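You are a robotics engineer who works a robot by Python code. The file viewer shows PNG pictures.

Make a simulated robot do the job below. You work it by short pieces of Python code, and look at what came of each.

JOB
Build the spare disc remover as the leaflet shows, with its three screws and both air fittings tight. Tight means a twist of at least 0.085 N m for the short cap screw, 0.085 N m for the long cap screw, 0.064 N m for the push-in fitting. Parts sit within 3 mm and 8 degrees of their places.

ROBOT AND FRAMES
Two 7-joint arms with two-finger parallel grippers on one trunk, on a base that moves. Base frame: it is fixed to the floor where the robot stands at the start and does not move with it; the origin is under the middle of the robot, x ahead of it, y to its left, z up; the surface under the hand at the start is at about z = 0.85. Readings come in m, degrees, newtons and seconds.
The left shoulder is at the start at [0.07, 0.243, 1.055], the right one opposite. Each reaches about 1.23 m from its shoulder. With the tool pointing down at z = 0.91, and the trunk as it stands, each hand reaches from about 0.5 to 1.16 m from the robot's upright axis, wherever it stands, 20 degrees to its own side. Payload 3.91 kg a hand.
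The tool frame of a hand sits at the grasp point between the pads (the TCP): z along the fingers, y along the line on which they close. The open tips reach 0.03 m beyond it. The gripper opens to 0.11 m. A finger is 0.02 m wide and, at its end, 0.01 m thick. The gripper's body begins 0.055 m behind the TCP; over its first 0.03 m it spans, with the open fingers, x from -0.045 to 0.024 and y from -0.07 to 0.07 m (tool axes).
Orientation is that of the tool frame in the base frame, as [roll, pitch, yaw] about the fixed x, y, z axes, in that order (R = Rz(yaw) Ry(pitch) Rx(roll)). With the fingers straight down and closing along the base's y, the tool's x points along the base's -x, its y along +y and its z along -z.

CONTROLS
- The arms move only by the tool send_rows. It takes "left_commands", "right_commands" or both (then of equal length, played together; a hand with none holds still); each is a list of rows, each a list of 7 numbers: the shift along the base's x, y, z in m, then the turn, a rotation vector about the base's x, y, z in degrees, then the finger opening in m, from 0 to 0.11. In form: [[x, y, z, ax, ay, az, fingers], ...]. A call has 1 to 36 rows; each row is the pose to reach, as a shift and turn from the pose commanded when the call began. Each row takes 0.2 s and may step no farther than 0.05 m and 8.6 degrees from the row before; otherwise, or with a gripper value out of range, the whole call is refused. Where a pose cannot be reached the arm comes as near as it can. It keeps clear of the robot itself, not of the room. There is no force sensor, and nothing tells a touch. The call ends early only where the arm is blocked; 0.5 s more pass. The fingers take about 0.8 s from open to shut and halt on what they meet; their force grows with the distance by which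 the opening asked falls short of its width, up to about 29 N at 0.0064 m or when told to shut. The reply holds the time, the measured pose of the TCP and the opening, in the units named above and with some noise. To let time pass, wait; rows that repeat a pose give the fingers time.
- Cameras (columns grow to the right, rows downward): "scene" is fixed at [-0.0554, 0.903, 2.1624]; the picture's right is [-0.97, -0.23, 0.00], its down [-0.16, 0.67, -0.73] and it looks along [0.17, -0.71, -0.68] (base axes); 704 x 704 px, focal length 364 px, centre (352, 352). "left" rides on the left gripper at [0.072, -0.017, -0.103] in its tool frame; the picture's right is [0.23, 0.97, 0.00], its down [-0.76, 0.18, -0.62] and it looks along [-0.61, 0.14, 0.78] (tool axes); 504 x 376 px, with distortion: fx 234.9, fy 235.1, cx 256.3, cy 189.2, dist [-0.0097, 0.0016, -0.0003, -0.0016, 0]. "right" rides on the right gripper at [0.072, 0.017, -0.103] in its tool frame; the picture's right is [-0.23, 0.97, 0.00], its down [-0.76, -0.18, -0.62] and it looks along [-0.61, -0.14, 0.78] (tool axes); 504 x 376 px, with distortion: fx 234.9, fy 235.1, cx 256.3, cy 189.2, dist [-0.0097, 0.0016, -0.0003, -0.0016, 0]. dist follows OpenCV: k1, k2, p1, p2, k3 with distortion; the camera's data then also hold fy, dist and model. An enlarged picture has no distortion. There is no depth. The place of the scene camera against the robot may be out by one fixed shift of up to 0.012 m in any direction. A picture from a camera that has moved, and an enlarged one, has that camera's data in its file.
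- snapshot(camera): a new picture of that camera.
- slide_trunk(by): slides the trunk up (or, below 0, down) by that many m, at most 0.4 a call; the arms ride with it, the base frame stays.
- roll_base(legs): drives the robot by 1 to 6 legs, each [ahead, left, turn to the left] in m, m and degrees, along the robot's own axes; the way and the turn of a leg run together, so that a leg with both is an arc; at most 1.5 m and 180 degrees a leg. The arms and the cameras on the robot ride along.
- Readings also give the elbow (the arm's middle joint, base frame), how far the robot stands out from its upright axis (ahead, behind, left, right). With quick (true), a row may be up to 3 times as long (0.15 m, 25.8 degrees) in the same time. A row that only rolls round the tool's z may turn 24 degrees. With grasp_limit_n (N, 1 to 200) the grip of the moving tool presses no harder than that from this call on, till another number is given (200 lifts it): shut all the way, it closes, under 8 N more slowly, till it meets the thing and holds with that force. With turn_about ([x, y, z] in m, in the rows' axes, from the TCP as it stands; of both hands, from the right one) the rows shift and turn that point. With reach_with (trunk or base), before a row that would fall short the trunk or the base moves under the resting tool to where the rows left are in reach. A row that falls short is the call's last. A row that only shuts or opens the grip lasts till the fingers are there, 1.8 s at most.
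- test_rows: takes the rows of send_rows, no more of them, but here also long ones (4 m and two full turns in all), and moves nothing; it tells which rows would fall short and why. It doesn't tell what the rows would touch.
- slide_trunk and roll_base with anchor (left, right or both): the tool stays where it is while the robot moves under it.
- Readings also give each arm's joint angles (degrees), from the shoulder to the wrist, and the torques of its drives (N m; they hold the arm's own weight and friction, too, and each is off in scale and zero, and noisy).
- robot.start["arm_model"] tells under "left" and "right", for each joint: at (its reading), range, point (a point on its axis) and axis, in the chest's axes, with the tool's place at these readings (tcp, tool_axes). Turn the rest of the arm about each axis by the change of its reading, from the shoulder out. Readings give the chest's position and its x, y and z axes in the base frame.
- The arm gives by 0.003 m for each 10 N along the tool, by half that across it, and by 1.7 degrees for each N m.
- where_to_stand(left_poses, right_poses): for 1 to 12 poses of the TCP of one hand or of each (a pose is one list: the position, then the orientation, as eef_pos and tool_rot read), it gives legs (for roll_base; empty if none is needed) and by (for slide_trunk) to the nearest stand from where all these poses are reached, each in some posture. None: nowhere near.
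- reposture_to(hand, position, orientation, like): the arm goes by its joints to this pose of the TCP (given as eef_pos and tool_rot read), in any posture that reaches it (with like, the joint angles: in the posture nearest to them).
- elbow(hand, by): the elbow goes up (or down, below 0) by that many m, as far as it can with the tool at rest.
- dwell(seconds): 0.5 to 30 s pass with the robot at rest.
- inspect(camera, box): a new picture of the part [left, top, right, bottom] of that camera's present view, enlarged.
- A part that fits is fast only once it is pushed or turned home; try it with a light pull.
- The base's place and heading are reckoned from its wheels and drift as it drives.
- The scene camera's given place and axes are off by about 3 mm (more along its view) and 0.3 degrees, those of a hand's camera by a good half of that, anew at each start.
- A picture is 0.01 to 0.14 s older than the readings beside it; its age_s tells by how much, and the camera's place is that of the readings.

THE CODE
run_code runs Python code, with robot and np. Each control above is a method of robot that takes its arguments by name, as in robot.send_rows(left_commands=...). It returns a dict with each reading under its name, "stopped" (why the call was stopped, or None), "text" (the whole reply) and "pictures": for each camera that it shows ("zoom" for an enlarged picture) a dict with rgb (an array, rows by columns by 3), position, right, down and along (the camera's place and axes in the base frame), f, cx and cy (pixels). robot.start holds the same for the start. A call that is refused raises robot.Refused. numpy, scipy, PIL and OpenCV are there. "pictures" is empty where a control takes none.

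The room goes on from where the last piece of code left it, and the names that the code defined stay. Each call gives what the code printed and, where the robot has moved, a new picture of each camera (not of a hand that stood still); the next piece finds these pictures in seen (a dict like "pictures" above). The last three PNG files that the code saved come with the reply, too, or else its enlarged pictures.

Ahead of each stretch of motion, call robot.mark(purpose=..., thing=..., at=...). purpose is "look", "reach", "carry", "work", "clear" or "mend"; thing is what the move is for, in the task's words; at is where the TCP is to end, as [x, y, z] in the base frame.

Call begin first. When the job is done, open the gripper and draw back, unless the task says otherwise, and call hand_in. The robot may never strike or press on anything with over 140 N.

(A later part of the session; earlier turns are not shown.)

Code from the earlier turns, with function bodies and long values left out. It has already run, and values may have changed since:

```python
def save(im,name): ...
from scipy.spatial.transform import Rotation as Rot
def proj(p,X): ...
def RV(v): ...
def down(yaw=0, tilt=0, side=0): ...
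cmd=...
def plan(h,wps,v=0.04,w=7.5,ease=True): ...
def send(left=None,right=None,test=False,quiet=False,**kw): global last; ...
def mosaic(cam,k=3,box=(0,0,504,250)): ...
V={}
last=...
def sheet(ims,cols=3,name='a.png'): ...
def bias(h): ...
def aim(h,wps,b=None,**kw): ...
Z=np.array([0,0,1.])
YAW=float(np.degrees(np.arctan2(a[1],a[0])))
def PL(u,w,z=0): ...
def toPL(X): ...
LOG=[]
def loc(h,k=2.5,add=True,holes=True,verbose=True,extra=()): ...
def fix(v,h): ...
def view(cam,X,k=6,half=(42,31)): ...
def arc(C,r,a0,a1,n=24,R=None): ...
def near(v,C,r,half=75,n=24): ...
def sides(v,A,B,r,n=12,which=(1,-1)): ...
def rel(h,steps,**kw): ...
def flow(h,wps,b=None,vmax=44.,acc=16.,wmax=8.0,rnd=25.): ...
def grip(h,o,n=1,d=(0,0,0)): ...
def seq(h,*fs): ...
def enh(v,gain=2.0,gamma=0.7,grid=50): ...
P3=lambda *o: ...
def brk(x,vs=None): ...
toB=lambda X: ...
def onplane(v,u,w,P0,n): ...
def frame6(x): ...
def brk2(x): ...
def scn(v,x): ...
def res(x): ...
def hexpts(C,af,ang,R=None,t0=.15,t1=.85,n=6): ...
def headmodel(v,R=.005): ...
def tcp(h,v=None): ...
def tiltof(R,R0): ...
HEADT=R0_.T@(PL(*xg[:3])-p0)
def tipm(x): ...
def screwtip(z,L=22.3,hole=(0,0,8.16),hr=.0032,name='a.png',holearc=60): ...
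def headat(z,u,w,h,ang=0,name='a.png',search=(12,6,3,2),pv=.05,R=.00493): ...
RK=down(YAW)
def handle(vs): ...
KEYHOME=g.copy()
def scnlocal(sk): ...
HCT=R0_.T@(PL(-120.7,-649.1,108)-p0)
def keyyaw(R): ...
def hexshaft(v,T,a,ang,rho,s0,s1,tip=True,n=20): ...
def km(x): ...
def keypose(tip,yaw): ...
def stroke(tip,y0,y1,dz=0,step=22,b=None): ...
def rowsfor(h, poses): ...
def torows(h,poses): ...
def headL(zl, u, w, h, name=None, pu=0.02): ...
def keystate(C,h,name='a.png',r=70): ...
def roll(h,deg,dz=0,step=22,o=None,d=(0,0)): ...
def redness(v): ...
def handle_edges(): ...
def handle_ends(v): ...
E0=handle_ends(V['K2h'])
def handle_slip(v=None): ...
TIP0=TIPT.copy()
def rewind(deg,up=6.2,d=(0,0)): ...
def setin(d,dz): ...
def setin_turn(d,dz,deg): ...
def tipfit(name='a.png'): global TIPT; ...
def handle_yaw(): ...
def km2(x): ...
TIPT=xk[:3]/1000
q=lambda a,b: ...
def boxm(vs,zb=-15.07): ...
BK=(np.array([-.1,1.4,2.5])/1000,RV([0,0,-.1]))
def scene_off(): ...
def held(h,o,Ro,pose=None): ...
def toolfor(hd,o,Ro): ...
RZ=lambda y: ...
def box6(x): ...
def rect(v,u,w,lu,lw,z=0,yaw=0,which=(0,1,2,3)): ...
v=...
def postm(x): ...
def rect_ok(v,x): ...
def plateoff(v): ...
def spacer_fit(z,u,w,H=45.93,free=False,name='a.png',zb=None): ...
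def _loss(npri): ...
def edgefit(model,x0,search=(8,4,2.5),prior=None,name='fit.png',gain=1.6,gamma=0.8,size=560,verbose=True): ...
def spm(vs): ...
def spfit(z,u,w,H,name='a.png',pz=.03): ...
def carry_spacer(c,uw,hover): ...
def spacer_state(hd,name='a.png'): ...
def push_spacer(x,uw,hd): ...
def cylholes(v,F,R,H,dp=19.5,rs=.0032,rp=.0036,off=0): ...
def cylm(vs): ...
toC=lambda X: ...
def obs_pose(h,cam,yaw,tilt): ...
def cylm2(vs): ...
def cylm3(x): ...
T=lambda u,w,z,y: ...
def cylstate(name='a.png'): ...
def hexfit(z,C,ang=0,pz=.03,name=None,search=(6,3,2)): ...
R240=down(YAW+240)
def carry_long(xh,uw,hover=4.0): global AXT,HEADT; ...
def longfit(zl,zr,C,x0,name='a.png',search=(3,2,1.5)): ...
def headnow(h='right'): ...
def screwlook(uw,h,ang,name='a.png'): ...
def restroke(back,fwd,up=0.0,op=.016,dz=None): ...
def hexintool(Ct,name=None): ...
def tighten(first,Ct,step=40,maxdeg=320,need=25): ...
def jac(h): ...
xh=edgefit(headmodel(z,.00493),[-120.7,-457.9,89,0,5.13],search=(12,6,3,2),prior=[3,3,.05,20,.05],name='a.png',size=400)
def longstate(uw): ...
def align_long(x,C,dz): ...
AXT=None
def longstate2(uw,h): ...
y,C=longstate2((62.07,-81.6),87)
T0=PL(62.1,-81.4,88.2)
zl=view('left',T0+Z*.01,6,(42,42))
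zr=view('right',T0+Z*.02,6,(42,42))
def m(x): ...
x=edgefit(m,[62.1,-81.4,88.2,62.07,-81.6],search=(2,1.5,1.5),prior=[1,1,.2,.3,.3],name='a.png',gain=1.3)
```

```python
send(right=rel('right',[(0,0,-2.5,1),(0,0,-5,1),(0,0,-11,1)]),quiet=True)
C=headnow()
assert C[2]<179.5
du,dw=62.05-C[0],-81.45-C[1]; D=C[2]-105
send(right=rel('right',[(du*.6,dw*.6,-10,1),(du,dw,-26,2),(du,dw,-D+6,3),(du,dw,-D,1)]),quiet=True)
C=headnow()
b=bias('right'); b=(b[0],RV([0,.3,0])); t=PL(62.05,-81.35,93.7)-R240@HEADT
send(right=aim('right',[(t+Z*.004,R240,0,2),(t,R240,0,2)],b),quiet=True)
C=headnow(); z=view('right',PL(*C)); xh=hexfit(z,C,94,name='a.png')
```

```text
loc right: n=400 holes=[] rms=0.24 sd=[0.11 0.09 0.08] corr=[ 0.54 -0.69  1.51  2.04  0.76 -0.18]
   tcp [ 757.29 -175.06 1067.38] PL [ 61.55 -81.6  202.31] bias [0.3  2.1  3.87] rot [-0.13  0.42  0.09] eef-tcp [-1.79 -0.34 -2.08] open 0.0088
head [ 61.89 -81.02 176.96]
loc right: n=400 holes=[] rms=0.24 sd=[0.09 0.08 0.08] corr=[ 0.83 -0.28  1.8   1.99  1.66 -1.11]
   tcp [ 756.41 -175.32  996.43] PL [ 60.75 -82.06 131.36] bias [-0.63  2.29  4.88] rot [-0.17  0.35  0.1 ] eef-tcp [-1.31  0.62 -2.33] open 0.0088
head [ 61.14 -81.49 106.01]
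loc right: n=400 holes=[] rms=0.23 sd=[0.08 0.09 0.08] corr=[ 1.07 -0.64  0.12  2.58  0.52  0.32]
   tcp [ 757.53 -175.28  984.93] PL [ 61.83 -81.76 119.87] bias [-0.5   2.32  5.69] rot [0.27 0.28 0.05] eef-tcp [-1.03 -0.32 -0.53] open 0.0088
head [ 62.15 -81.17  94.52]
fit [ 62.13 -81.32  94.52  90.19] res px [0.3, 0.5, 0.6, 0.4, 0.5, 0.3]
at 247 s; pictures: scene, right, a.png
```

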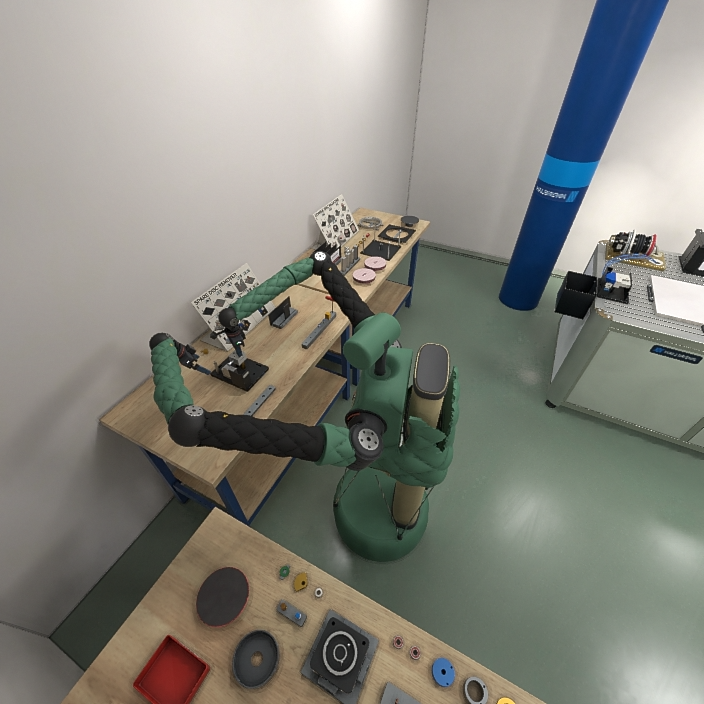

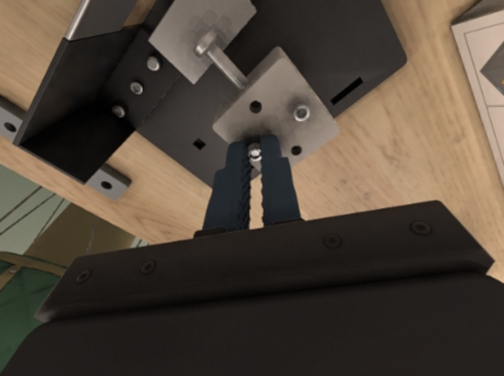

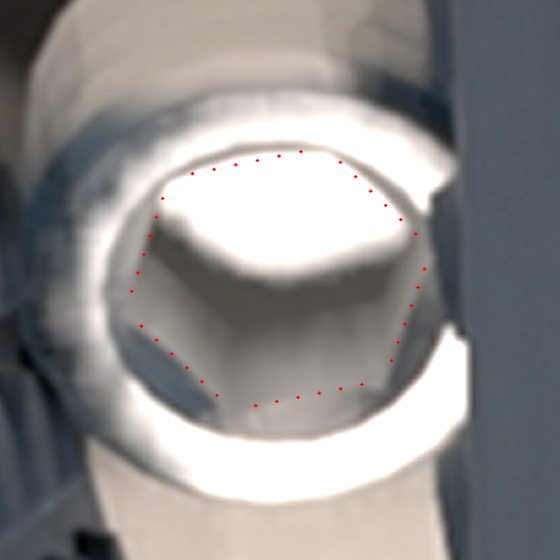

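```python
import inspect as _i
print(toPL(tcp('right')[0]) if isinstance(tcp('right'),tuple) else tcp('right'))
p=robot.snapshot(camera='left')
from PIL import Image
Image.fromarray(p['pictures']['left']['rgb']).save('a.png')
```

```text
[ 61.83 -81.76 119.87]
at 247 s; pictures: a.png
```

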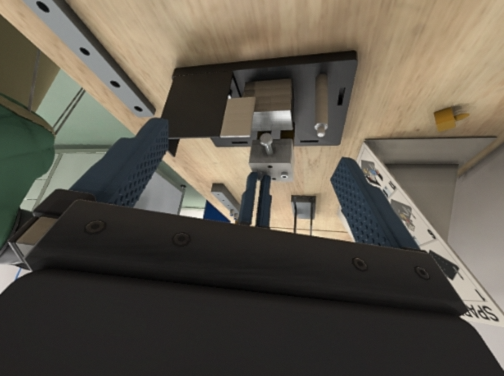

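```python
robot.mark(purpose='work',thing='long cap screw',at=list(PL(61.8,-81.8,118)))
send(right=roll('right',320,-0.6))
restroke(320,320,.5)
x=screwlook((62.1,-81.3),92.8,(90.2-640)%60)
```

```text
right pos [ 0.7568 -0.1751  0.9828] err mm [-1.2297  2.5     4.157 ] rot err [ 0.28 -0.02  0.09] open 0.0088 t 250.4
grip 0.0086 0.0085
loc right: n=400 holes=[] rms=0.25 sd=[0.09 0.1  0.04] corr=[ 0.47  0.78  1.07 -1.59  3.02  7.6 ]
   tcp [ 757.72 -175.36  981.99] PL [ 62.03 -81.79 116.92] bias [-0.31  2.24  3.74] rot [-0.22  0.08  0.32] eef-tcp [-0.52 -0.24 -1.59] open 0.0085
plate landmarks off by {'sq': [0.16, 0.07], 'slotN': [-0.01, 0.06]}
fit [ 62.14 -81.26  92.75  51.14] res px [0.3, 0.4, 0.3, 0.3, 0.2, 0.3, 0.2]
hex 51.1 tool yaw -79.7 head in tool [ 0.59  0.1  24.17] tq7 0.08
at 259 s; pictures: scene, right, a.png
```

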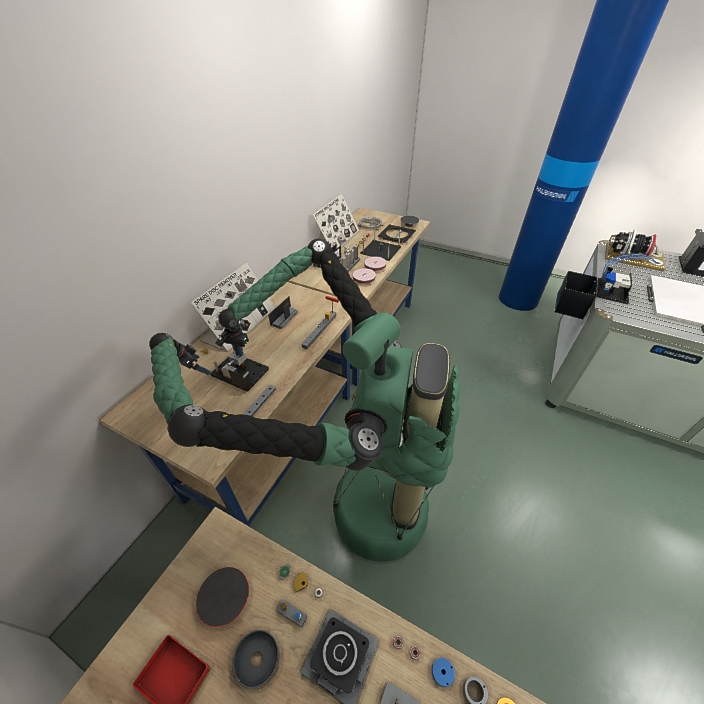

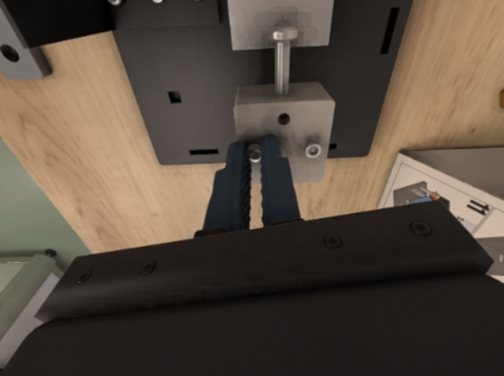

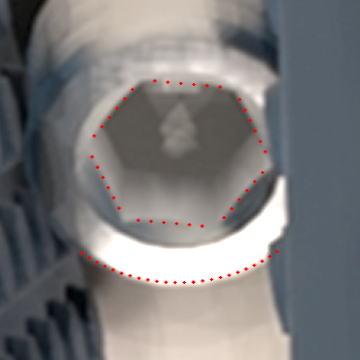

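```python
for l in LOG[-16:]:
    print(l[0],toPL(l[1]),'cmd',toPL(l[3]),round(keyyaw(l[2]),1))
v=view('left',PL(62,-81.3,90),6,30)
save(v['rgb'],'a.png') if False else Image.fromarray(v['rgb']).save('a.png')
```

```text
right [ 97.9  -80.6  116.56] cmd [ 99.08 -82.71 112.93] -80.2
right [ 97.9  -80.64 116.09] cmd [ 99.08 -82.71 112.23] -80.1
left [106.4  104.23 181.9 ] cmd [105.91 102.47 180.6 ] -112.8
right [ 97.75 -80.95 116.08] cmd [ 99.08 -82.71 112.13] 0.4
right [ 97.6  -80.97 115.65] cmd [ 99.08 -82.71 104.13] -0.0
right [ 97.75 -80.61 115.53] cmd [ 99.08 -82.71 111.73] -0.1
right [-119.41 -459.03  112.71] cmd [-120.03 -458.97  109.7 ] 150.0
right [-121.56 -457.55  114.35] cmd [-121.31 -458.34  110.69] 149.9
left [106.45 103.95 181.82] cmd [105.91 102.47 180.6 ] -112.8
right [ 62.43 -82.19 214.94] cmd [ 62.46 -83.61 211.35] -120.0
left [106.37 103.71 181.96] cmd [105.91 102.47 180.6 ] -112.8
right [ 61.75 -81.87 214.23] cmd [ 61.74 -83.71 209.44] -120.0
right [ 61.55 -81.6  202.31] cmd [ 61.74 -83.71 198.44] -120.0
right [ 60.75 -82.06 131.36] cmd [ 61.9  -84.14 126.48] -120.0
right [ 61.83 -81.76 119.87] cmd [ 62.86 -83.9  114.17] -119.9
right [ 62.03 -81.79 116.92] cmd [ 62.86 -83.9  113.19] -79.7
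Traceback (most recent call last):
  File "code125", line 3, in <module>
    v=view('left',PL(62,-81.3,90),6,30)
  File "code25", line 55, in view
    u=min(max(u,half[0]),504-half[0]); w=min(max(w,half[1]),376-half[1])
                ~~~~^^^
TypeError: 'int' object is not subscriptable
at 259 s; pictures: none, as the robot has not moved
```

```python
restroke(320,320,1.0)
restroke(320,320,.1,dz=-.8)
x=screwlook((62.1,-81.3),91.0,(51.1-640)%60)
```

```text
grip 0.0085 0.0082
grip 0.009 0.0086
loc right: n=400 holes=[] rms=0.28 sd=[0.09 0.09 0.04] corr=[ 0.91  0.26  0.47  0.31  1.81 12.06]
   tcp [ 757.86 -174.55  981.42] PL [ 61.98 -80.97 116.35] bias [-0.17  3.05  3.76] rot [0.07 0.31 0.56] eef-tcp [-1.26 -0.05 -1.22] open 0.0086
plate landmarks off by {'sq': [0.15, 0.06], 'slotE': [-0.01, -0.02], 'slotN': [-0.04, 0.03]}
fit [ 62.09 -81.24  90.99  22.34] res px [0.6, 0.4, 0.2, 0.2, 0.2, 1.0, 0.2]
hex 22.3 tool yaw -79.4 head in tool [-0.31  0.06 25.36] tq7 -0.09
at 275 s; pictures: scene, a.png
```

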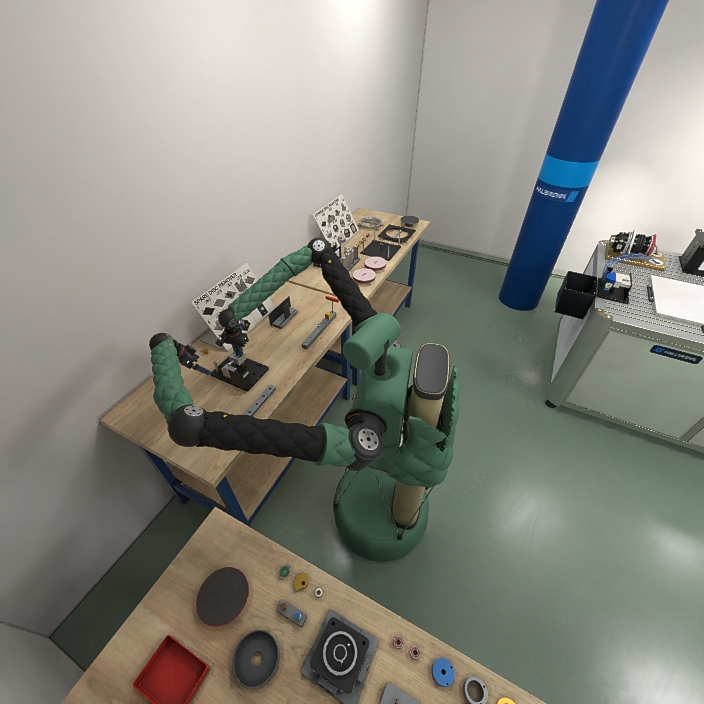

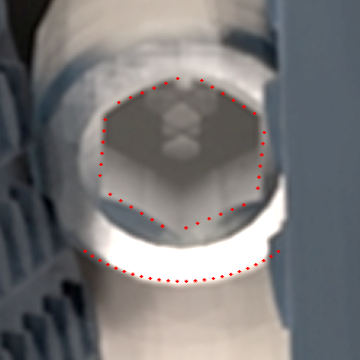

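```python
print('KEYHOME',toPL(KEYHOME),'TIP0',TIP0,'TIPT',TIPT,'HCT',HCT,'E0',E0)
print('BK',BK[0]*1000,Rot.from_matrix(BK[1]).as_rotvec(degrees=True))
for i,l in enumerate(LOG):
    print(i,l[0],toPL(l[1]),'cmd',toPL(l[3]),round(keyyaw(l[2]),1)) if l[0]=='right' else None
Image.fromarray(seen['scene']['rgb']).resize((64,64)).save('a.png')
```

```text
KEYHOME [-120.7 -649.1  126.4] TIP0 [-0.0001 -0.0002  0.139 ] TIPT [-0.0006  0.0005  0.1362] HCT [-0.     -0.0001  0.0188] E0 [ 44.7  -44.35]
BK [-0.1  1.4  2.5] [ 0.   0.  -0.1]
1 right [  63.57 -200.53  152.73] cmd [  64.61 -202.03  151.73] 90.6
3 right [  63.45 -201.05  153.23] cmd [  64.61 -202.03  151.73] 90.6
5 right [  63.49 -200.84  153.19] cmd [  64.61 -202.03  151.73] 90.6
7 right [  63.49 -200.77  153.22] cmd [  64.61 -202.03  151.73] 90.6
11 right [  63.56 -200.92  153.16] cmd [  64.61 -202.03  151.73] 90.6
15 right [  63.48 -201.04  153.16] cmd [  64.61 -202.03  151.73] 90.6
19 right [  63.47 -200.94  153.22] cmd [  64.61 -202.03  151.73] 90.6
22 right [  63.47 -200.82  153.36] cmd [  64.61 -202.03  151.73] 90.6
24 right [  63.72 -200.55  153.  ] cmd [  64.61 -202.03  151.73] 90.6
26 right [  63.01 -200.9   153.54] cmd [  64.61 -202.03  151.73] 90.6
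28 right [-120.92 -365.12  115.79] cmd [-119.99 -366.2   113.6 ] 90.1
29 right [-119.45 -365.21   48.98] cmd [-119.78 -366.48   45.71] 90.1
30 right [-121.4  -365.95   49.37] cmd [-121.13 -367.67   46.23] 90.1
31 right [-1.51  0.11 68.25] cmd [-0.33 -1.27 64.73] 90.1
32 right [ 0.27  1.31 54.07] cmd [ 0.93 -0.37 50.13] 89.8
33 right [-0.4   1.04 41.71] cmd [ 0.48 -0.72 38.33] 89.8
34 right [-0.64  1.17 42.37] cmd [ 0.48 -0.72 38.33] 89.9
35 right [-124.62 -647.9   193.25] cmd [-123.88 -649.89  191.66] -0.2
38 right [-120.33 -650.04  126.44] cmd [-119.96 -651.29  123.91] -0.3
39 right [-120.7  -648.96  126.82] cmd [-120.33 -650.35  123.87] 0.0
41 right [ -0.52 -49.69 173.92] cmd [  0.37 -51.25 169.47] -179.9
43 right [ -0.6   -0.24 159.14] cmd [  0.96  -1.94 154.55] -119.7
45 right [ -0.15   0.49 153.58] cmd [  1.26  -1.29 147.65] -119.8
47 right [ -0.4    0.38 151.94] cmd [  1.26  -1.29 146.85] -79.1
49 right [  0.05   0.54 157.63] cmd [  1.26  -1.29 153.05] -132.8
51 right [ -0.21   0.73 152.03] cmd [  0.76  -1.46 146.65] -133.1
53 right [ -0.78  -0.29 150.37] cmd [  0.76  -1.46 145.85] -79.8
55 right [ -0.29   0.08 155.97] cmd [  0.76  -1.46 151.45] -132.9
57 right [ -0.87   0.43 149.27] cmd [  0.26  -1.46 144.97] -79.8
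59 right [ -1.29   0.54 154.8 ] cmd [  0.26  -1.46 150.57] -133.1
61 right [ -1.14  -0.04 148.45] cmd [  0.16  -1.66 144.29] -79.6
63 right [ -0.52  -0.38 154.35] cmd [  0.16  -1.66 149.69] -133.1
65 right [ -0.96   0.89 147.08] cmd [ -0.34  -0.81 142.91] -76.3
67 right [ -1.27   0.76 147.05] cmd [ -0.34  -0.81 142.91] -84.9
69 right [ -2.67   1.44 168.79] cmd [ -0.34  -0.81 164.91] -77.1
71 right [ -0.42 -70.37 178.27] cmd [  2.33 -72.24 174.12] 0.5
73 right [ -62.65 -644.07  168.67] cmd [ -61.58 -646.34  165.5 ] 0.2
75 right [-121.69 -650.84  150.69] cmd [-120.71 -652.22  147.91] -0.1
76 right [-120.95 -650.2   148.39] cmd [-120.31 -651.77  145.11] -0.1
77 right [-121.29 -650.2   143.99] cmd [-120.51 -651.97  141.11] -0.1
78 right [-121.32 -650.67  124.72] cmd [-120.51 -651.97  121.32] -0.1
91 right [-128.06 -240.47   30.16] cmd [-126.74 -242.18   26.57] -55.9
92 right [-126.39 -240.66   30.69] cmd [-125.21 -242.67   26.53] -55.9
94 right [ 80.37 -82.2  100.04] cmd [ 81.15 -83.73  97.46] 90.0
96 right [ 79.88 -81.68  92.93] cmd [ 80.85 -83.43  87.06] 89.9
97 right [-121.01 -412.83  114.9 ] cmd [-120.3  -413.86  110.91] 150.1
98 right [-120.27 -412.64  114.25] cmd [-119.93 -413.39  109.71] 150.1
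100 right [ 98.57 -79.3  215.41] cmd [ 99.6  -82.12 211.15] -120.3
101 right [ 98.27 -81.48 203.09] cmd [ 98.96 -83.04 199.15] -120.4
102 right [ 97.91 -80.07 130.24] cmd [ 98.88 -82.31 126.31] -120.3
103 right [ 98.33 -80.75 119.93] cmd [ 99.08 -82.71 114.81] -120.4
105 right [ 97.92 -80.53 118.89] cmd [ 99.08 -82.71 114.21] -80.2
106 right [ 97.86 -80.66 117.41] cmd [ 99.08 -82.71 113.82] -79.9
107 right [ 97.9  -80.6  116.56] cmd [ 99.08 -82.71 112.93] -80.2
108 right [ 97.9  -80.64 116.09] cmd [ 99.08 -82.71 112.23] -80.1
110 right [ 97.75 -80.95 116.08] cmd [ 99.08 -82.71 112.13] 0.4
111 right [ 97.6  -80.97 115.65] cmd [ 99.08 -82.71 104.13] -0.0
112 right [ 97.75 -80.61 115.53] cmd [ 99.08 -82.71 111.73] -0.1
113 right [-119.41 -459.03  112.71] cmd [-120.03 -458.97  109.7 ] 150.0
114 right [-121.56 -457.55  114.35] cmd [-121.31 -458.34  110.69] 149.9
116 right [ 62.43 -82.19 214.94] cmd [ 62.46 -83.61 211.35] -120.0
118 right [ 61.75 -81.87 214.23] cmd [ 61.74 -83.71 209.44] -120.0
119 right [ 61.55 -81.6  202.31] cmd [ 61.74 -83.71 198.44] -120.0
120 right [ 60.75 -82.06 131.36] cmd [ 61.9  -84.14 126.48] -120.0
121 right [ 61.83 -81.76 119.87] cmd [ 62.86 -83.9  114.17] -119.9
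122 right [ 62.03 -81.79 116.92] cmd [ 62.86 -83.9  113.19] -79.7
123 right [ 61.98 -80.97 116.35] cmd [ 62.86 -83.9  112.6 ] -79.4
at 275 s; pictures: a.png
```

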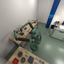

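```python
Image.fromarray(seen['scene']['rgb']).resize((64,64)).save('a.png')
```

```text
at 275 s; pictures: a.png
```

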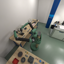

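```python
import linecache
ks=[k for k in linecache.cache if k.startswith('code')]
print(len(ks))
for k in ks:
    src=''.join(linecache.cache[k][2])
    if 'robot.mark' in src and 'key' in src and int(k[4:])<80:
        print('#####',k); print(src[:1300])
Image.fromarray(seen['scene']['rgb']).resize((64,64)).save('a.png')
```

```text
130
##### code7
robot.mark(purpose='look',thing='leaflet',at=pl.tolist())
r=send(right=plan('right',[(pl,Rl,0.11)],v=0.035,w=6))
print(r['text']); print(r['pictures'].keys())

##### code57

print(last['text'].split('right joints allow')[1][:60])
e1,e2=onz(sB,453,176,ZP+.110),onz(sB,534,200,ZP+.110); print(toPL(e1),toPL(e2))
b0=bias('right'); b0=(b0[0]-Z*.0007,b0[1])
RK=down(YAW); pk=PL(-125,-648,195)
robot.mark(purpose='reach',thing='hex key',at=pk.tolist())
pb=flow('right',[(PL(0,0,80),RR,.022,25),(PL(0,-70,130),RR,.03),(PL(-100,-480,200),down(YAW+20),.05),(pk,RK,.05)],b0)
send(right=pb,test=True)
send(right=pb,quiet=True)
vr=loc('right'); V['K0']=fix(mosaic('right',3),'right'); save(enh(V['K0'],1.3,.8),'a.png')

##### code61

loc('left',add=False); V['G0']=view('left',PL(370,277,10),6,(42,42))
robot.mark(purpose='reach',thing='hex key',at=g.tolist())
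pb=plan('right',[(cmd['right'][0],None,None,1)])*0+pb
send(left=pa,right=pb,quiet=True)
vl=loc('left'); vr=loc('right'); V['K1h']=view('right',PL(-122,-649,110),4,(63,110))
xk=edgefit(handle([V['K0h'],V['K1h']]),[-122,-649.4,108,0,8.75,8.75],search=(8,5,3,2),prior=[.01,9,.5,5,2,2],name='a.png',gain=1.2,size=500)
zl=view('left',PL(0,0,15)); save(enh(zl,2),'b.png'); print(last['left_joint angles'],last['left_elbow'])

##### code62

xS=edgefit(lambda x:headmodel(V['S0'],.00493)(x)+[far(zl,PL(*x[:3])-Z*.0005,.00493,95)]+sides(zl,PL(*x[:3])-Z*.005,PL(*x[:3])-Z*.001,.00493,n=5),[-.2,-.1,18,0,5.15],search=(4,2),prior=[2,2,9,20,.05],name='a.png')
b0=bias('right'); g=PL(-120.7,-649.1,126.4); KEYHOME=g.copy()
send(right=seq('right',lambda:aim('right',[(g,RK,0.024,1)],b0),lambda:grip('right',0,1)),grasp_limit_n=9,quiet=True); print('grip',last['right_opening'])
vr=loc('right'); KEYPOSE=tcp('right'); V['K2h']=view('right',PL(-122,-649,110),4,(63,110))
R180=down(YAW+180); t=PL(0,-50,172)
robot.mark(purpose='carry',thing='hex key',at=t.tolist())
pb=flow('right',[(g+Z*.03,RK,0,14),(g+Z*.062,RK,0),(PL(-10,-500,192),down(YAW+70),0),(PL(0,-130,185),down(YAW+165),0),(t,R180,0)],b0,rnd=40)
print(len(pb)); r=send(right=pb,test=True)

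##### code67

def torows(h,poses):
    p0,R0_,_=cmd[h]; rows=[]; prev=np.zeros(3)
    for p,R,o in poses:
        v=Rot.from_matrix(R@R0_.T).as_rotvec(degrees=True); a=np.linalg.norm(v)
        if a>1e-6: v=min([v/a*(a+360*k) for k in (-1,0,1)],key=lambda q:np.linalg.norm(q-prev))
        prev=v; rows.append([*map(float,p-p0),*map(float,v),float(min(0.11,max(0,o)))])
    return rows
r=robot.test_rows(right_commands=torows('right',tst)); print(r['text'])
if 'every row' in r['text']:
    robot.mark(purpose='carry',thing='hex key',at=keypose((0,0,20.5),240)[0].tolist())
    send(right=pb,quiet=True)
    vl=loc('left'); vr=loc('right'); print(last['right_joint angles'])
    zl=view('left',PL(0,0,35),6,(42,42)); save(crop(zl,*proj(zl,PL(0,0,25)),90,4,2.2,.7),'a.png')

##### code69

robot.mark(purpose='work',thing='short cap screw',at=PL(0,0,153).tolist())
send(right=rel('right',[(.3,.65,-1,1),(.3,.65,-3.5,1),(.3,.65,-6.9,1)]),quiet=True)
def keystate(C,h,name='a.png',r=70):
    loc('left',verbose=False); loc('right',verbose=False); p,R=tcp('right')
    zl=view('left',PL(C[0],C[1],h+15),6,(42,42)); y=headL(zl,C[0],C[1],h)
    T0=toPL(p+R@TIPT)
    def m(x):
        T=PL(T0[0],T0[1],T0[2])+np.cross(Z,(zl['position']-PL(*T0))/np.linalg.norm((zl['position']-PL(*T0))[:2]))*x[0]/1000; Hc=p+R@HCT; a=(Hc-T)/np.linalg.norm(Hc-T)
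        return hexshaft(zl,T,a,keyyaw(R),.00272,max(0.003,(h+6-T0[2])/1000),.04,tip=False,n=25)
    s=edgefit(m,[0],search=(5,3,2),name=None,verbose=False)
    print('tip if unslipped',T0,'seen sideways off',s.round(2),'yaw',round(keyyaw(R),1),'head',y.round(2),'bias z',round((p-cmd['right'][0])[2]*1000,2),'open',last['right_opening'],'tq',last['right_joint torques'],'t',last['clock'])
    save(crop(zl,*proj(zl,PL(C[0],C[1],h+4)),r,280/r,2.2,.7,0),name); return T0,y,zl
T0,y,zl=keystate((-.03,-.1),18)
at 275 s; pictures: a.png
```

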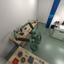

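```python
for k in ks:
    n=int(k[4:])
    if n in (63,64,65,66,68) or 70<=n<=84:
        src=''.join(linecache.cache[k][2])
        # drop function bodies
        out=[];skip=False
        for l in src.splitlines():
            if l.startswith('def '): skip=True; out.append(l.split(':')[0]+' ...'); continue
            if skip and (l.startswith(' ') or l==''): continue
            skip=False; out.append(l)
        print('#####',k); print('\n'.join(out)[:1100])
Image.fromarray(seen['scene']['rgb']).resize((64,64)).save('a.png')
```

```text
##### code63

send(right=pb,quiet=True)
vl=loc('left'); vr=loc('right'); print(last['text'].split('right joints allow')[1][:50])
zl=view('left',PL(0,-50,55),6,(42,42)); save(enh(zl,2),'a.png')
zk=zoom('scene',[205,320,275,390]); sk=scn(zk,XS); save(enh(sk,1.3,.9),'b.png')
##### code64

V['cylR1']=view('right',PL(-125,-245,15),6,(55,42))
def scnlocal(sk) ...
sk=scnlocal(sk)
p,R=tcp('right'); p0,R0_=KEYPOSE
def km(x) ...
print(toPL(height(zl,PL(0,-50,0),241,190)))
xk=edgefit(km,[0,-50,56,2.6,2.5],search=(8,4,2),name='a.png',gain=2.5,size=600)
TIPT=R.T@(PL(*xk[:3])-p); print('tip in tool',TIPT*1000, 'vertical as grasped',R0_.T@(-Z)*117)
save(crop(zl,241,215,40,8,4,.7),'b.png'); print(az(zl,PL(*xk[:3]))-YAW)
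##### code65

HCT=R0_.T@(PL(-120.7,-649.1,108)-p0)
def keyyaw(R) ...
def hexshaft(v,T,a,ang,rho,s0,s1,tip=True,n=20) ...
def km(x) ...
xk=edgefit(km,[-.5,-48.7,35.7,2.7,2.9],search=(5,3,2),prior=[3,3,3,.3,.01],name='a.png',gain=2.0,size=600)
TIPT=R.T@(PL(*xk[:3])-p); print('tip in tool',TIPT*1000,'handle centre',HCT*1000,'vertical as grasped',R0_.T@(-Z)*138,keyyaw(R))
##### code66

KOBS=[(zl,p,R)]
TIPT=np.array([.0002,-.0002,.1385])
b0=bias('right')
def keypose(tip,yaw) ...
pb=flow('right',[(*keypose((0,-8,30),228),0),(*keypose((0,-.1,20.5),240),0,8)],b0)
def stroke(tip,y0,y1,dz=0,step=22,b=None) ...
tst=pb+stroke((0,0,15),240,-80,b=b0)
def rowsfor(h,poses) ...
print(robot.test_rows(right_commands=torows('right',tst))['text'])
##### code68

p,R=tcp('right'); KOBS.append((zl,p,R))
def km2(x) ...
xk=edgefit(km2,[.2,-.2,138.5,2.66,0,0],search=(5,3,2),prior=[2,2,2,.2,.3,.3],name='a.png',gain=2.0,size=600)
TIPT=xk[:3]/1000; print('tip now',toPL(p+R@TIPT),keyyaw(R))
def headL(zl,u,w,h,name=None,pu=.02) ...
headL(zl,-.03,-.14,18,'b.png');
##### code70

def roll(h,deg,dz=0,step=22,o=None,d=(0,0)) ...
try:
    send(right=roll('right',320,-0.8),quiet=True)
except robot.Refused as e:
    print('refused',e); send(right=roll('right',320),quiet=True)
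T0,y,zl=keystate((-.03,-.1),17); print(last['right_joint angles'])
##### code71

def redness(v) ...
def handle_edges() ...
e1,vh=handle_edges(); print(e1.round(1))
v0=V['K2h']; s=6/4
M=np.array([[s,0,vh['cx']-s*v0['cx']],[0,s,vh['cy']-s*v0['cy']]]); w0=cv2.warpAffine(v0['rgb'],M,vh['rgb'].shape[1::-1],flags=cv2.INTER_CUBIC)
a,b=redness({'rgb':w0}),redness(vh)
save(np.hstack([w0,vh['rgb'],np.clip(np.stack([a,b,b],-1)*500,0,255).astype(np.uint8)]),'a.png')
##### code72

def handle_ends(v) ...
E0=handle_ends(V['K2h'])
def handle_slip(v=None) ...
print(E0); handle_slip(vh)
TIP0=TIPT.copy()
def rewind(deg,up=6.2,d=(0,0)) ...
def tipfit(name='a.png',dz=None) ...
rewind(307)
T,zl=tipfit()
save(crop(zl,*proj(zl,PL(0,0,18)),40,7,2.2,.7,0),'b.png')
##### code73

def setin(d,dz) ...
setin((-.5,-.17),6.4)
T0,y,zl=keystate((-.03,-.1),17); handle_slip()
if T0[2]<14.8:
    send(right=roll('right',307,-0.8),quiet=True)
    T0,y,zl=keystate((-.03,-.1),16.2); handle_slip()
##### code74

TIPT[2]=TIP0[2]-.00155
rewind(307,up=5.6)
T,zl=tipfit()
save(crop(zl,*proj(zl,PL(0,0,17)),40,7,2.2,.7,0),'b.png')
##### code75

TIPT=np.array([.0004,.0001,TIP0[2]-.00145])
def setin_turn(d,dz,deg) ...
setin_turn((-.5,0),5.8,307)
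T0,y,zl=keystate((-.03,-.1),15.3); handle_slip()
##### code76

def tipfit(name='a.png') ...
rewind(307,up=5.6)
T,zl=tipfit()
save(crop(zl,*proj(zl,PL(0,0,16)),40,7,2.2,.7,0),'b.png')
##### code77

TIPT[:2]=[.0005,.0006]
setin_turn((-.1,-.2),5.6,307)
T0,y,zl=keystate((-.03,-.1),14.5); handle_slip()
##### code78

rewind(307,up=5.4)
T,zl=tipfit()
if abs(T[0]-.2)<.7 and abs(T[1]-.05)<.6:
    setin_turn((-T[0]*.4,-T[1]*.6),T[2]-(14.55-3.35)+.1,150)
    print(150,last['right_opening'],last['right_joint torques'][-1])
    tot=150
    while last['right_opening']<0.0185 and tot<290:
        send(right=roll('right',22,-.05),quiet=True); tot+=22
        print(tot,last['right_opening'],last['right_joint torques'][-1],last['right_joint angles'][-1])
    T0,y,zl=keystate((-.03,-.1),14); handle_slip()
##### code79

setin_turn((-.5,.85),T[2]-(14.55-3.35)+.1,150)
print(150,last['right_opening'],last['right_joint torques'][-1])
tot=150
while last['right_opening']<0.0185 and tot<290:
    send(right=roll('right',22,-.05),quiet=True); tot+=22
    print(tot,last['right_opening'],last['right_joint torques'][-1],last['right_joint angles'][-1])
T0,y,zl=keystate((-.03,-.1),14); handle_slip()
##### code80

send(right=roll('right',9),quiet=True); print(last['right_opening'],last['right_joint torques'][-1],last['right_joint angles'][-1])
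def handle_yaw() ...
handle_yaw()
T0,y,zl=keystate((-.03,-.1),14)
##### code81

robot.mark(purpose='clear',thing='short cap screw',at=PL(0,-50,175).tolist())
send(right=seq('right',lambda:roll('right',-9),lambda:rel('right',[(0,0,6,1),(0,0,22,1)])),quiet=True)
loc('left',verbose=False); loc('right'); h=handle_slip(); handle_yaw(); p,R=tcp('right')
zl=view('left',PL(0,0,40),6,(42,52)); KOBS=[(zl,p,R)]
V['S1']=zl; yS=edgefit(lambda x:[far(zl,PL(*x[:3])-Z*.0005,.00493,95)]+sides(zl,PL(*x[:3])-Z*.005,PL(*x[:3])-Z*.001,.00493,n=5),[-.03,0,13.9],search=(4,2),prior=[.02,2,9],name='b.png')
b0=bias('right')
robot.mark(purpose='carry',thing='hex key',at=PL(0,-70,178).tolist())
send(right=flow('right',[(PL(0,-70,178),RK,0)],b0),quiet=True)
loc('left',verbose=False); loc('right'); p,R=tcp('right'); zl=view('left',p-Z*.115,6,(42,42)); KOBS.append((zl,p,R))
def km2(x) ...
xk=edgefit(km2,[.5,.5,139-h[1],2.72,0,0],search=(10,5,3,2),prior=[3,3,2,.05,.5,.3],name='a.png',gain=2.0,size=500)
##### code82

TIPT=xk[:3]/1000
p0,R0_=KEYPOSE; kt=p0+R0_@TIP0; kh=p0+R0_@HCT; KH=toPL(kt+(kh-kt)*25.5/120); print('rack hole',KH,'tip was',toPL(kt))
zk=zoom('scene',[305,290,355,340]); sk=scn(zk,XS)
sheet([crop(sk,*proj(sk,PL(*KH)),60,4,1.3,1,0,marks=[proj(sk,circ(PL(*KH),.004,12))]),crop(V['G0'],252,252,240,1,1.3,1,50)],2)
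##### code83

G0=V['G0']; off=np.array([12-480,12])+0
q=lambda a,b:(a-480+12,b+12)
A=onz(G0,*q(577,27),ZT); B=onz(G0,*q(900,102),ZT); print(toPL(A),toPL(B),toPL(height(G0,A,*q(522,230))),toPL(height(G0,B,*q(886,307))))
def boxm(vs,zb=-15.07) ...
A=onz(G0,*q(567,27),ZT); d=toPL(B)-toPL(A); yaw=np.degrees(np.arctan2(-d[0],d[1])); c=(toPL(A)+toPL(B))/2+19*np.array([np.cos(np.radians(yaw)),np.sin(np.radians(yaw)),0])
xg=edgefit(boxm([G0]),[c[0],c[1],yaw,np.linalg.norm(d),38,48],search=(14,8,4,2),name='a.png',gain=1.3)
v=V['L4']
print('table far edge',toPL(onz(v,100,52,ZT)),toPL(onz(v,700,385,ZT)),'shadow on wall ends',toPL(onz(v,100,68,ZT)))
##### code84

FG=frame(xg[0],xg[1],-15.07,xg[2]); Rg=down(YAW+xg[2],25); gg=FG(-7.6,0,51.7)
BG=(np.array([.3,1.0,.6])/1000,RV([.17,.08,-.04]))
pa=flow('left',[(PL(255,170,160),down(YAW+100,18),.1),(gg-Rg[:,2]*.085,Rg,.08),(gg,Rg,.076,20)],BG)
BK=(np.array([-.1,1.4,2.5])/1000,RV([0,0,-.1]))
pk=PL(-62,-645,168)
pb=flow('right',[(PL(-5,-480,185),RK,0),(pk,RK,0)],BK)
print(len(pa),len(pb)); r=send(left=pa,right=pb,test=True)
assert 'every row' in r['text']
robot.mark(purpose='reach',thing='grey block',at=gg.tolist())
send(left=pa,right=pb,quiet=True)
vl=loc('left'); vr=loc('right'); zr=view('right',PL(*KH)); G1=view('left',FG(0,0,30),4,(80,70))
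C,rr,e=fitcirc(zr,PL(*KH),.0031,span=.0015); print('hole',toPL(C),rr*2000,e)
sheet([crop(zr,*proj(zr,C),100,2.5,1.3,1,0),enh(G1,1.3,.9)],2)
at 275 s; pictures: a.png
```

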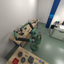

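```python
HEXA,HEXB=11.8,22.3
CA=(97.98,-81.05,90.8); CB=(62.1,-81.25,90.99)
b1=bias('right'); BKK=(np.array([-.1,1.45,2.8])/1000,RV([0,0,-.1]))
pb=seq('right',lambda:grip('right',.018,1),lambda:flow('right',[(PL(62,-81,150),None,.02,25),(PL(20,-220,185),down(YAW-55),.034),(PL(-120.7,-649.1,185),RK,.034),(KEYHOME,RK,.034,22)],BKK,rnd=40))
r=send(right=pb,test=True); assert 'every row' in r['text']
robot.mark(purpose='reach',thing='hex key',at=KEYHOME.tolist())
send(right=pb,quiet=True)
vr=loc('right'); V['K3h']=view('right',PL(-122,-649,110),4,(63,110))
xk=edgefit(handle([V['K3h']]),[-121,-649.4,108,0,8.75,8.75],search=(8,5,3,2),prior=[.01,9,.05,5,.05,.05],name='a.png',gain=1.2,size=500)
handle_slip()
```

```text
every row is in reach
loc right: n=400 holes=[] rms=0.17 sd=[0.07 0.14 0.09] corr=[-0.04  1.09 -1.08 -2.71 -0.29 -1.03]
   tcp [ 447.71 -684.05  991.05] PL [-120.76 -648.76  125.98] bias [-0.08  1.8   2.38] rot [-0.18 -0.16 -0.12] eef-tcp [-1.51  0.35 -1.05] open 0.0338
fit [-121.   -649.48  108.     -0.67    8.77    8.75] res px [0.5, 0.2]
ends [-1.17 -0.35] rise [5.13 0.36]
at 281 s; pictures: scene, right, a.png
```

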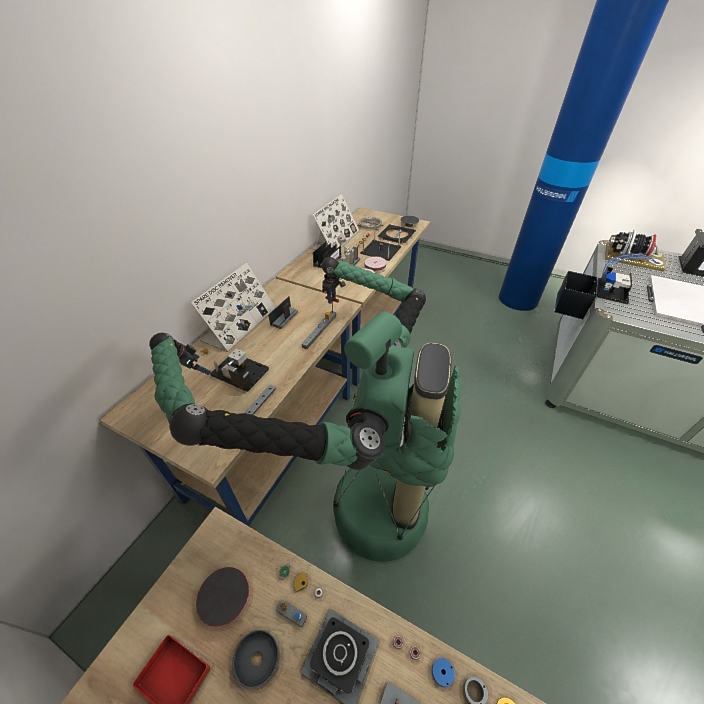

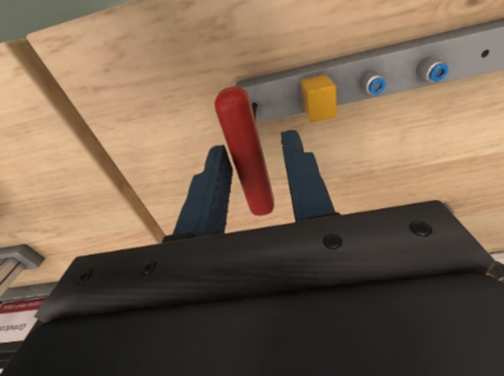

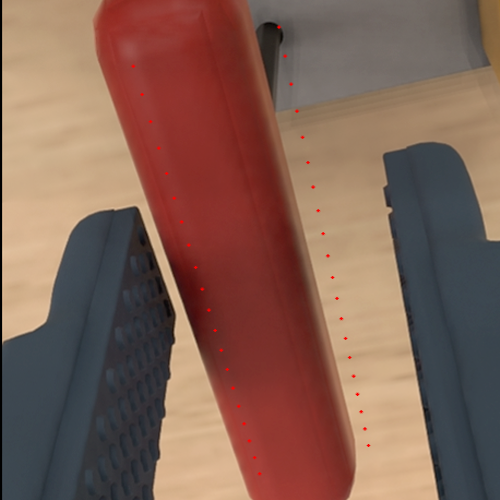

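```python
V['rk2a']=view('right',PL(-121,-598,40),6,(42,42)); V['rk2b']=view('right',PL(-121,-528,28),6,(60,40))
send(right=seq('right',lambda:grip('right',.026,1,(-.2,-.55,.7)),lambda:grip('right',0,1)),grasp_limit_n=9,quiet=True); print('grip',last['right_opening'])
vr=loc('right'); KEYPOSE2=tcp('right'); V['K4h']=view('right',PL(-122,-649,110),4,(63,110))
handle_slip(); handle_yaw()
p,R=KEYPOSE2
print('tip in tool if in hole centre',R.T@(PL(-121.14,-649.49,-12.2)-p)*1000)
sheet([enh(V['K2h'],1.2,.9),enh(V['K4h'],1.2,.9)],2)
save(np.hstack([enh(V['rk2a'],1.2,.9)[:480],enh(V['rk2b'],1.2,.9)[:480]]),'b.png')
```

```text
grip 0.0178
loc right: n=400 holes=[] rms=0.16 sd=[0.08 0.14 0.11] corr=[ 0.33  1.53  0.08 -2.52 -1.54  0.05]
   tcp [ 447.87 -684.62  992.58] PL [-120.48 -649.28  127.51] bias [0.4  1.72 3.21] rot [-0.23  0.06 -0.14] eef-tcp [-1.67  0.92  0.22] open 0.0178
ends [0.23 0.8 ] rise [-1.03 -0.83]
handle edges [[-8.5, 8.7], [-8.6, 4.0]] turn in grip 0.2
tip in tool if in hole centre [  0.6528   0.3621 139.7067]
at 282 s; pictures: scene, right, a.png, b.png
```

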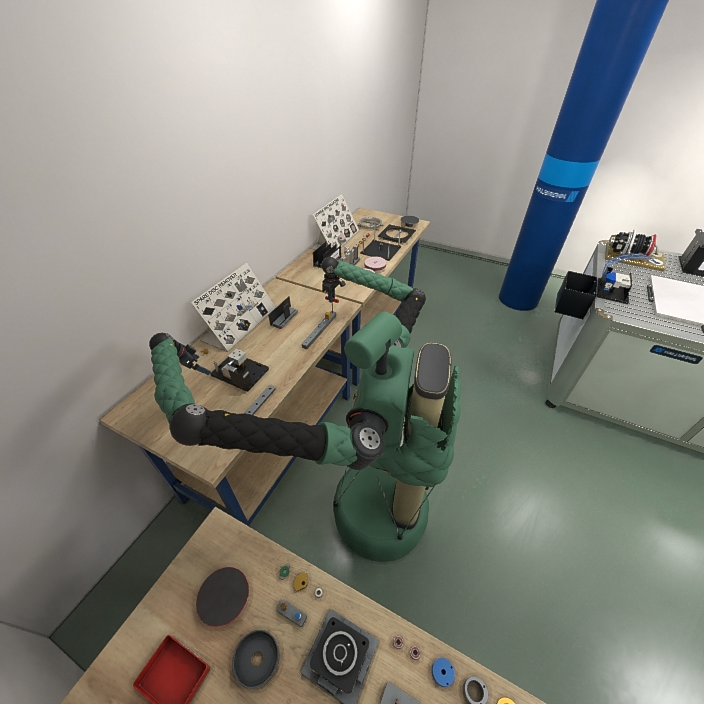

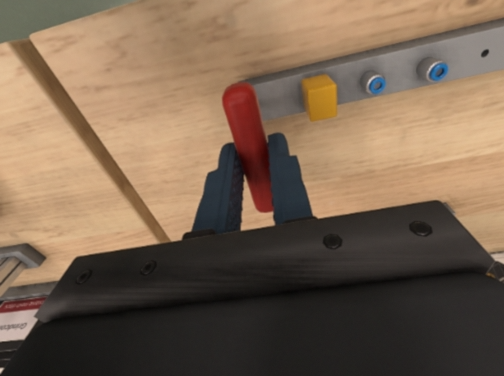

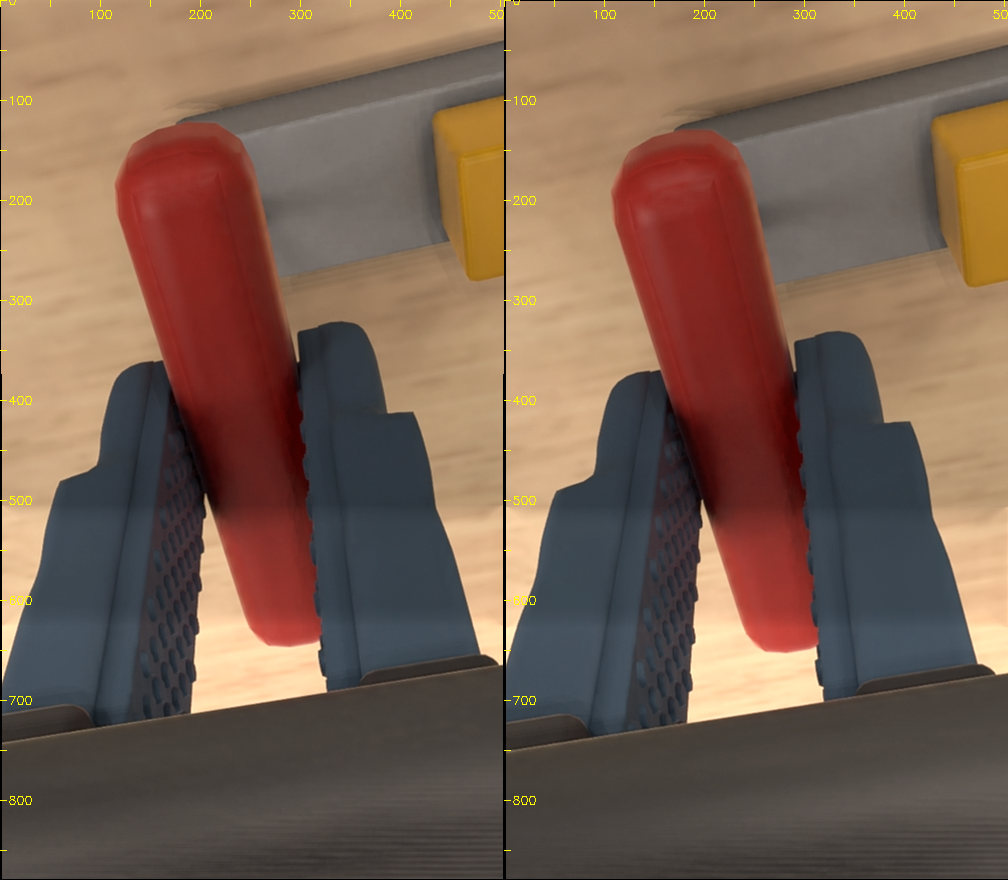

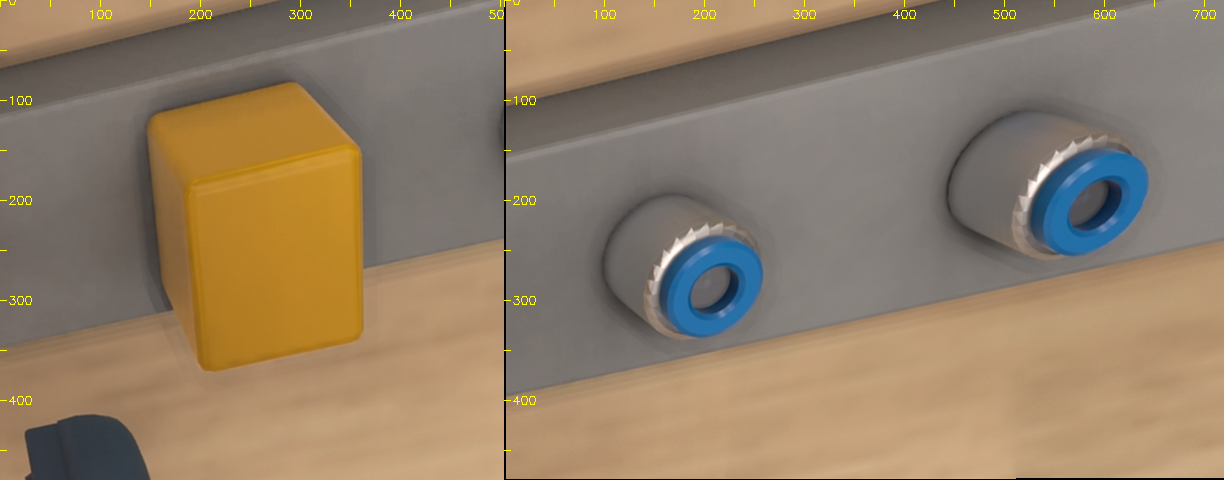

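```python
TIPT=np.array([.00065,.00036,.1398])
vL=V['lastleft']; sL=robot.snapshot(camera='left')['pictures']['left']
for X in [(98,-81,91),(98,-81,125),(98,-110,103),(98,-110,130),(98,-150,110)]: print(X,proj(sL,PL(*X)).round(0))
p,R=tcp('right'); b0=bias('right'); BH=(np.array([-.3,1.9,4.2])/1000,RV([0,0,-.1]))
t,Rt=keypose((98,-104,102),55)
pb=seq('right',lambda:rel('right',[(0,0,4,1),(0,0,14,1),(0,0,30,1)]),lambda:flow('right',[(p+Z*.07,RK,0),(PL(-20,-480,238),down(YAW+15),0),(PL(85,-170,250),down(YAW+48),0),(t,Rt,0,25)],BH,rnd=40))
pb=flow('right',[(p+Z*.03+(BH[0]-b0[0]),RK,0,14),(p+Z*.07+(BH[0]-b0[0]),RK,0),(PL(-20,-480,238),down(YAW+15),0),(PL(85,-170,250),down(YAW+48),0),(t,Rt,0,25)],BH,rnd=40)
r=send(right=pb,test=True); assert 'every row' in r['text']
robot.mark(purpose='carry',thing='hex key',at=keypose((*CA[:2],94),131.8)[0].tolist())
send(right=pb,quiet=True)
loc('left'); loc('right'); p,R=tcp('right'); h=handle_slip()
zl=view('left',p+R@TIPT+Z*.008,6,(42,42)); KOBS=[(zl,p,R)]
xk=edgefit(km2,[.65,.36,139-h[1],2.72,0,0],search=(8,5,3,2),prior=[1,1,.3,.05,.3,.3],name='a.png',gain=2.0,size=500)
```

```text
(98, -81, 91) [284. 176.]
(98, -81, 125) [282. 199.]
(98, -110, 103) [285. 192.]
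(98, -110, 130) [284. 209.]
(98, -150, 110) [287. 205.]
every row is in reach
loc left: n=400 holes=[] rms=0.31 sd=[0.06 0.07 0.05] corr=[ 1.2   2.26 -0.04 -1.46 -1.74  0.68]
   tcp [ 844.28   -5.39 1046.78] PL [106.56 103.68 181.71] bias [0.92 1.03 1.11] rot [-0.05  0.12  0.15] eef-tcp [-0.98 -0.21 -0.68] open 0.1092
loc right: n=400 holes=[] rms=0.32 sd=[0.11 0.11 0.09] corr=[-0.08  0.64  0.93 -1.72 -1.17 -0.35]
   tcp [ 787.97 -205.35 1106.07] PL [  98.45 -103.9   241.  ] bias [-0.57  1.73  3.4 ] rot [ 0.14  0.06 -0.02] eef-tcp [-0.27 -0.15 -0.77] open 0.0178
ends [0.3  0.75] rise [-1.32 -0.77]
fit [  0.58   0.02 139.77   2.69   0.09   0.16] res px [0.0, 0.2, 0.0, 0.0]
at 287 s; pictures: scene, right, a.png
```

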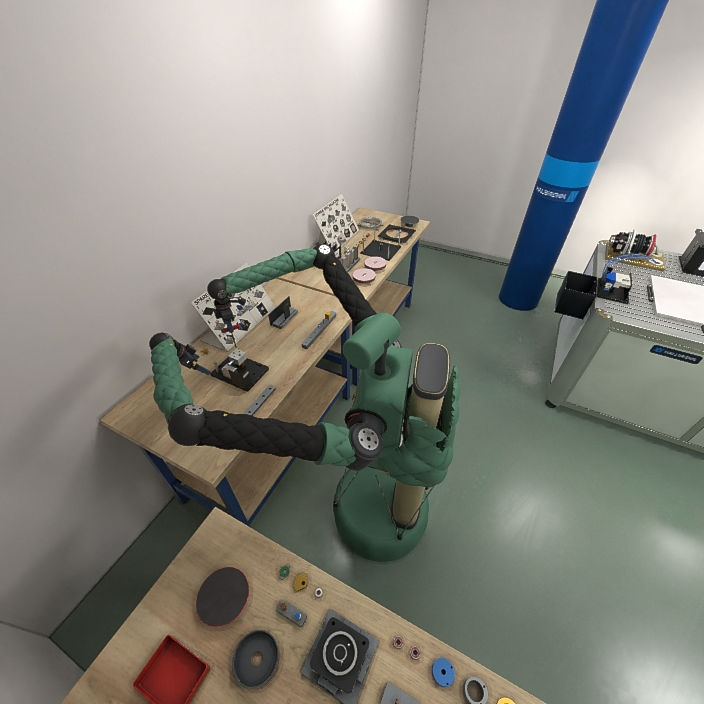

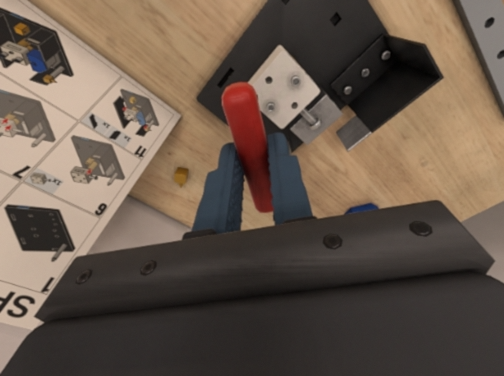

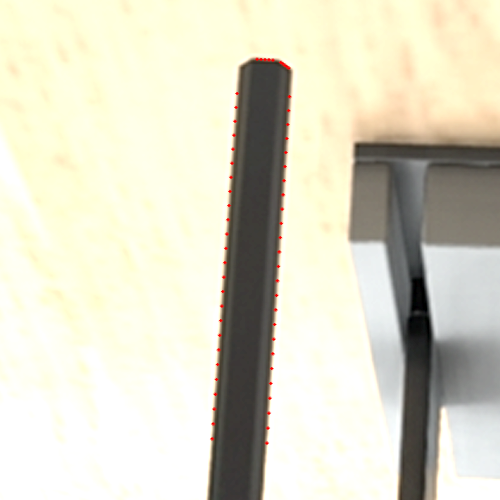

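```python
V['cylT1']=view('right',PL(80,-81,85),6,(42,42)); V['noz2']=fix(mosaic('right',6,(150,145,215,207)),'right')
save(np.hstack([enh(V['cylT1'],1.0,1.1)[60:432],enh(V['noz2'],1.3,.9)]),'b.png')
TIPT=xk[:3]/1000; b0=bias('right')
t,Rt=keypose((CA[0],CA[1],93.0),131.8)
pb=flow('right',[(*keypose((98,-84,99),122),0),(t,Rt,0,8)],b0)
send(right=pb,quiet=True)
loc('left',verbose=False); loc('right'); p,R=tcp('right')
zl=view('left',p+R@TIPT+Z*.008,6,(42,42)); KOBS.append((zl,p,R))
xk=edgefit(km2,[*TIPT*1000,2.70,0,0],search=(5,3,2),prior=[1,1,.3,.05,.3,.3],name='a.png',gain=1.5,size=500)
TIPT=xk[:3]/1000; print('tip',toPL(p+R@TIPT),keyyaw(R))
headL(zl,CA[0],CA[1],CA[2],'c.png')
```

```text
loc right: n=400 holes=[] rms=0.39 sd=[0.09 0.09 0.04] corr=[-0.92 -1.46  0.03 -0.66  0.73 -3.85]
   tcp [ 793.5  -183.41 1098.08] PL [ 98.71 -81.27 233.01] bias [0.35 0.83 3.64] rot [ 0.2   0.17 -0.21] eef-tcp [-0.8   0.51 -0.28] open 0.0178
fit [  0.44   0.11 139.63   2.64   0.27  -0.02] res px [0.0, 0.0, 0.3, 0.3, 0.3, 0.2, 0.5, 0.2]
tip [ 98.62 -81.59  93.38] 131.61545210790797
fit [ 97.98 -81.85  90.86] res px [0.3, 0.3, 0.6]
at 289 s; pictures: scene, right, b.png, a.png, c.png
```

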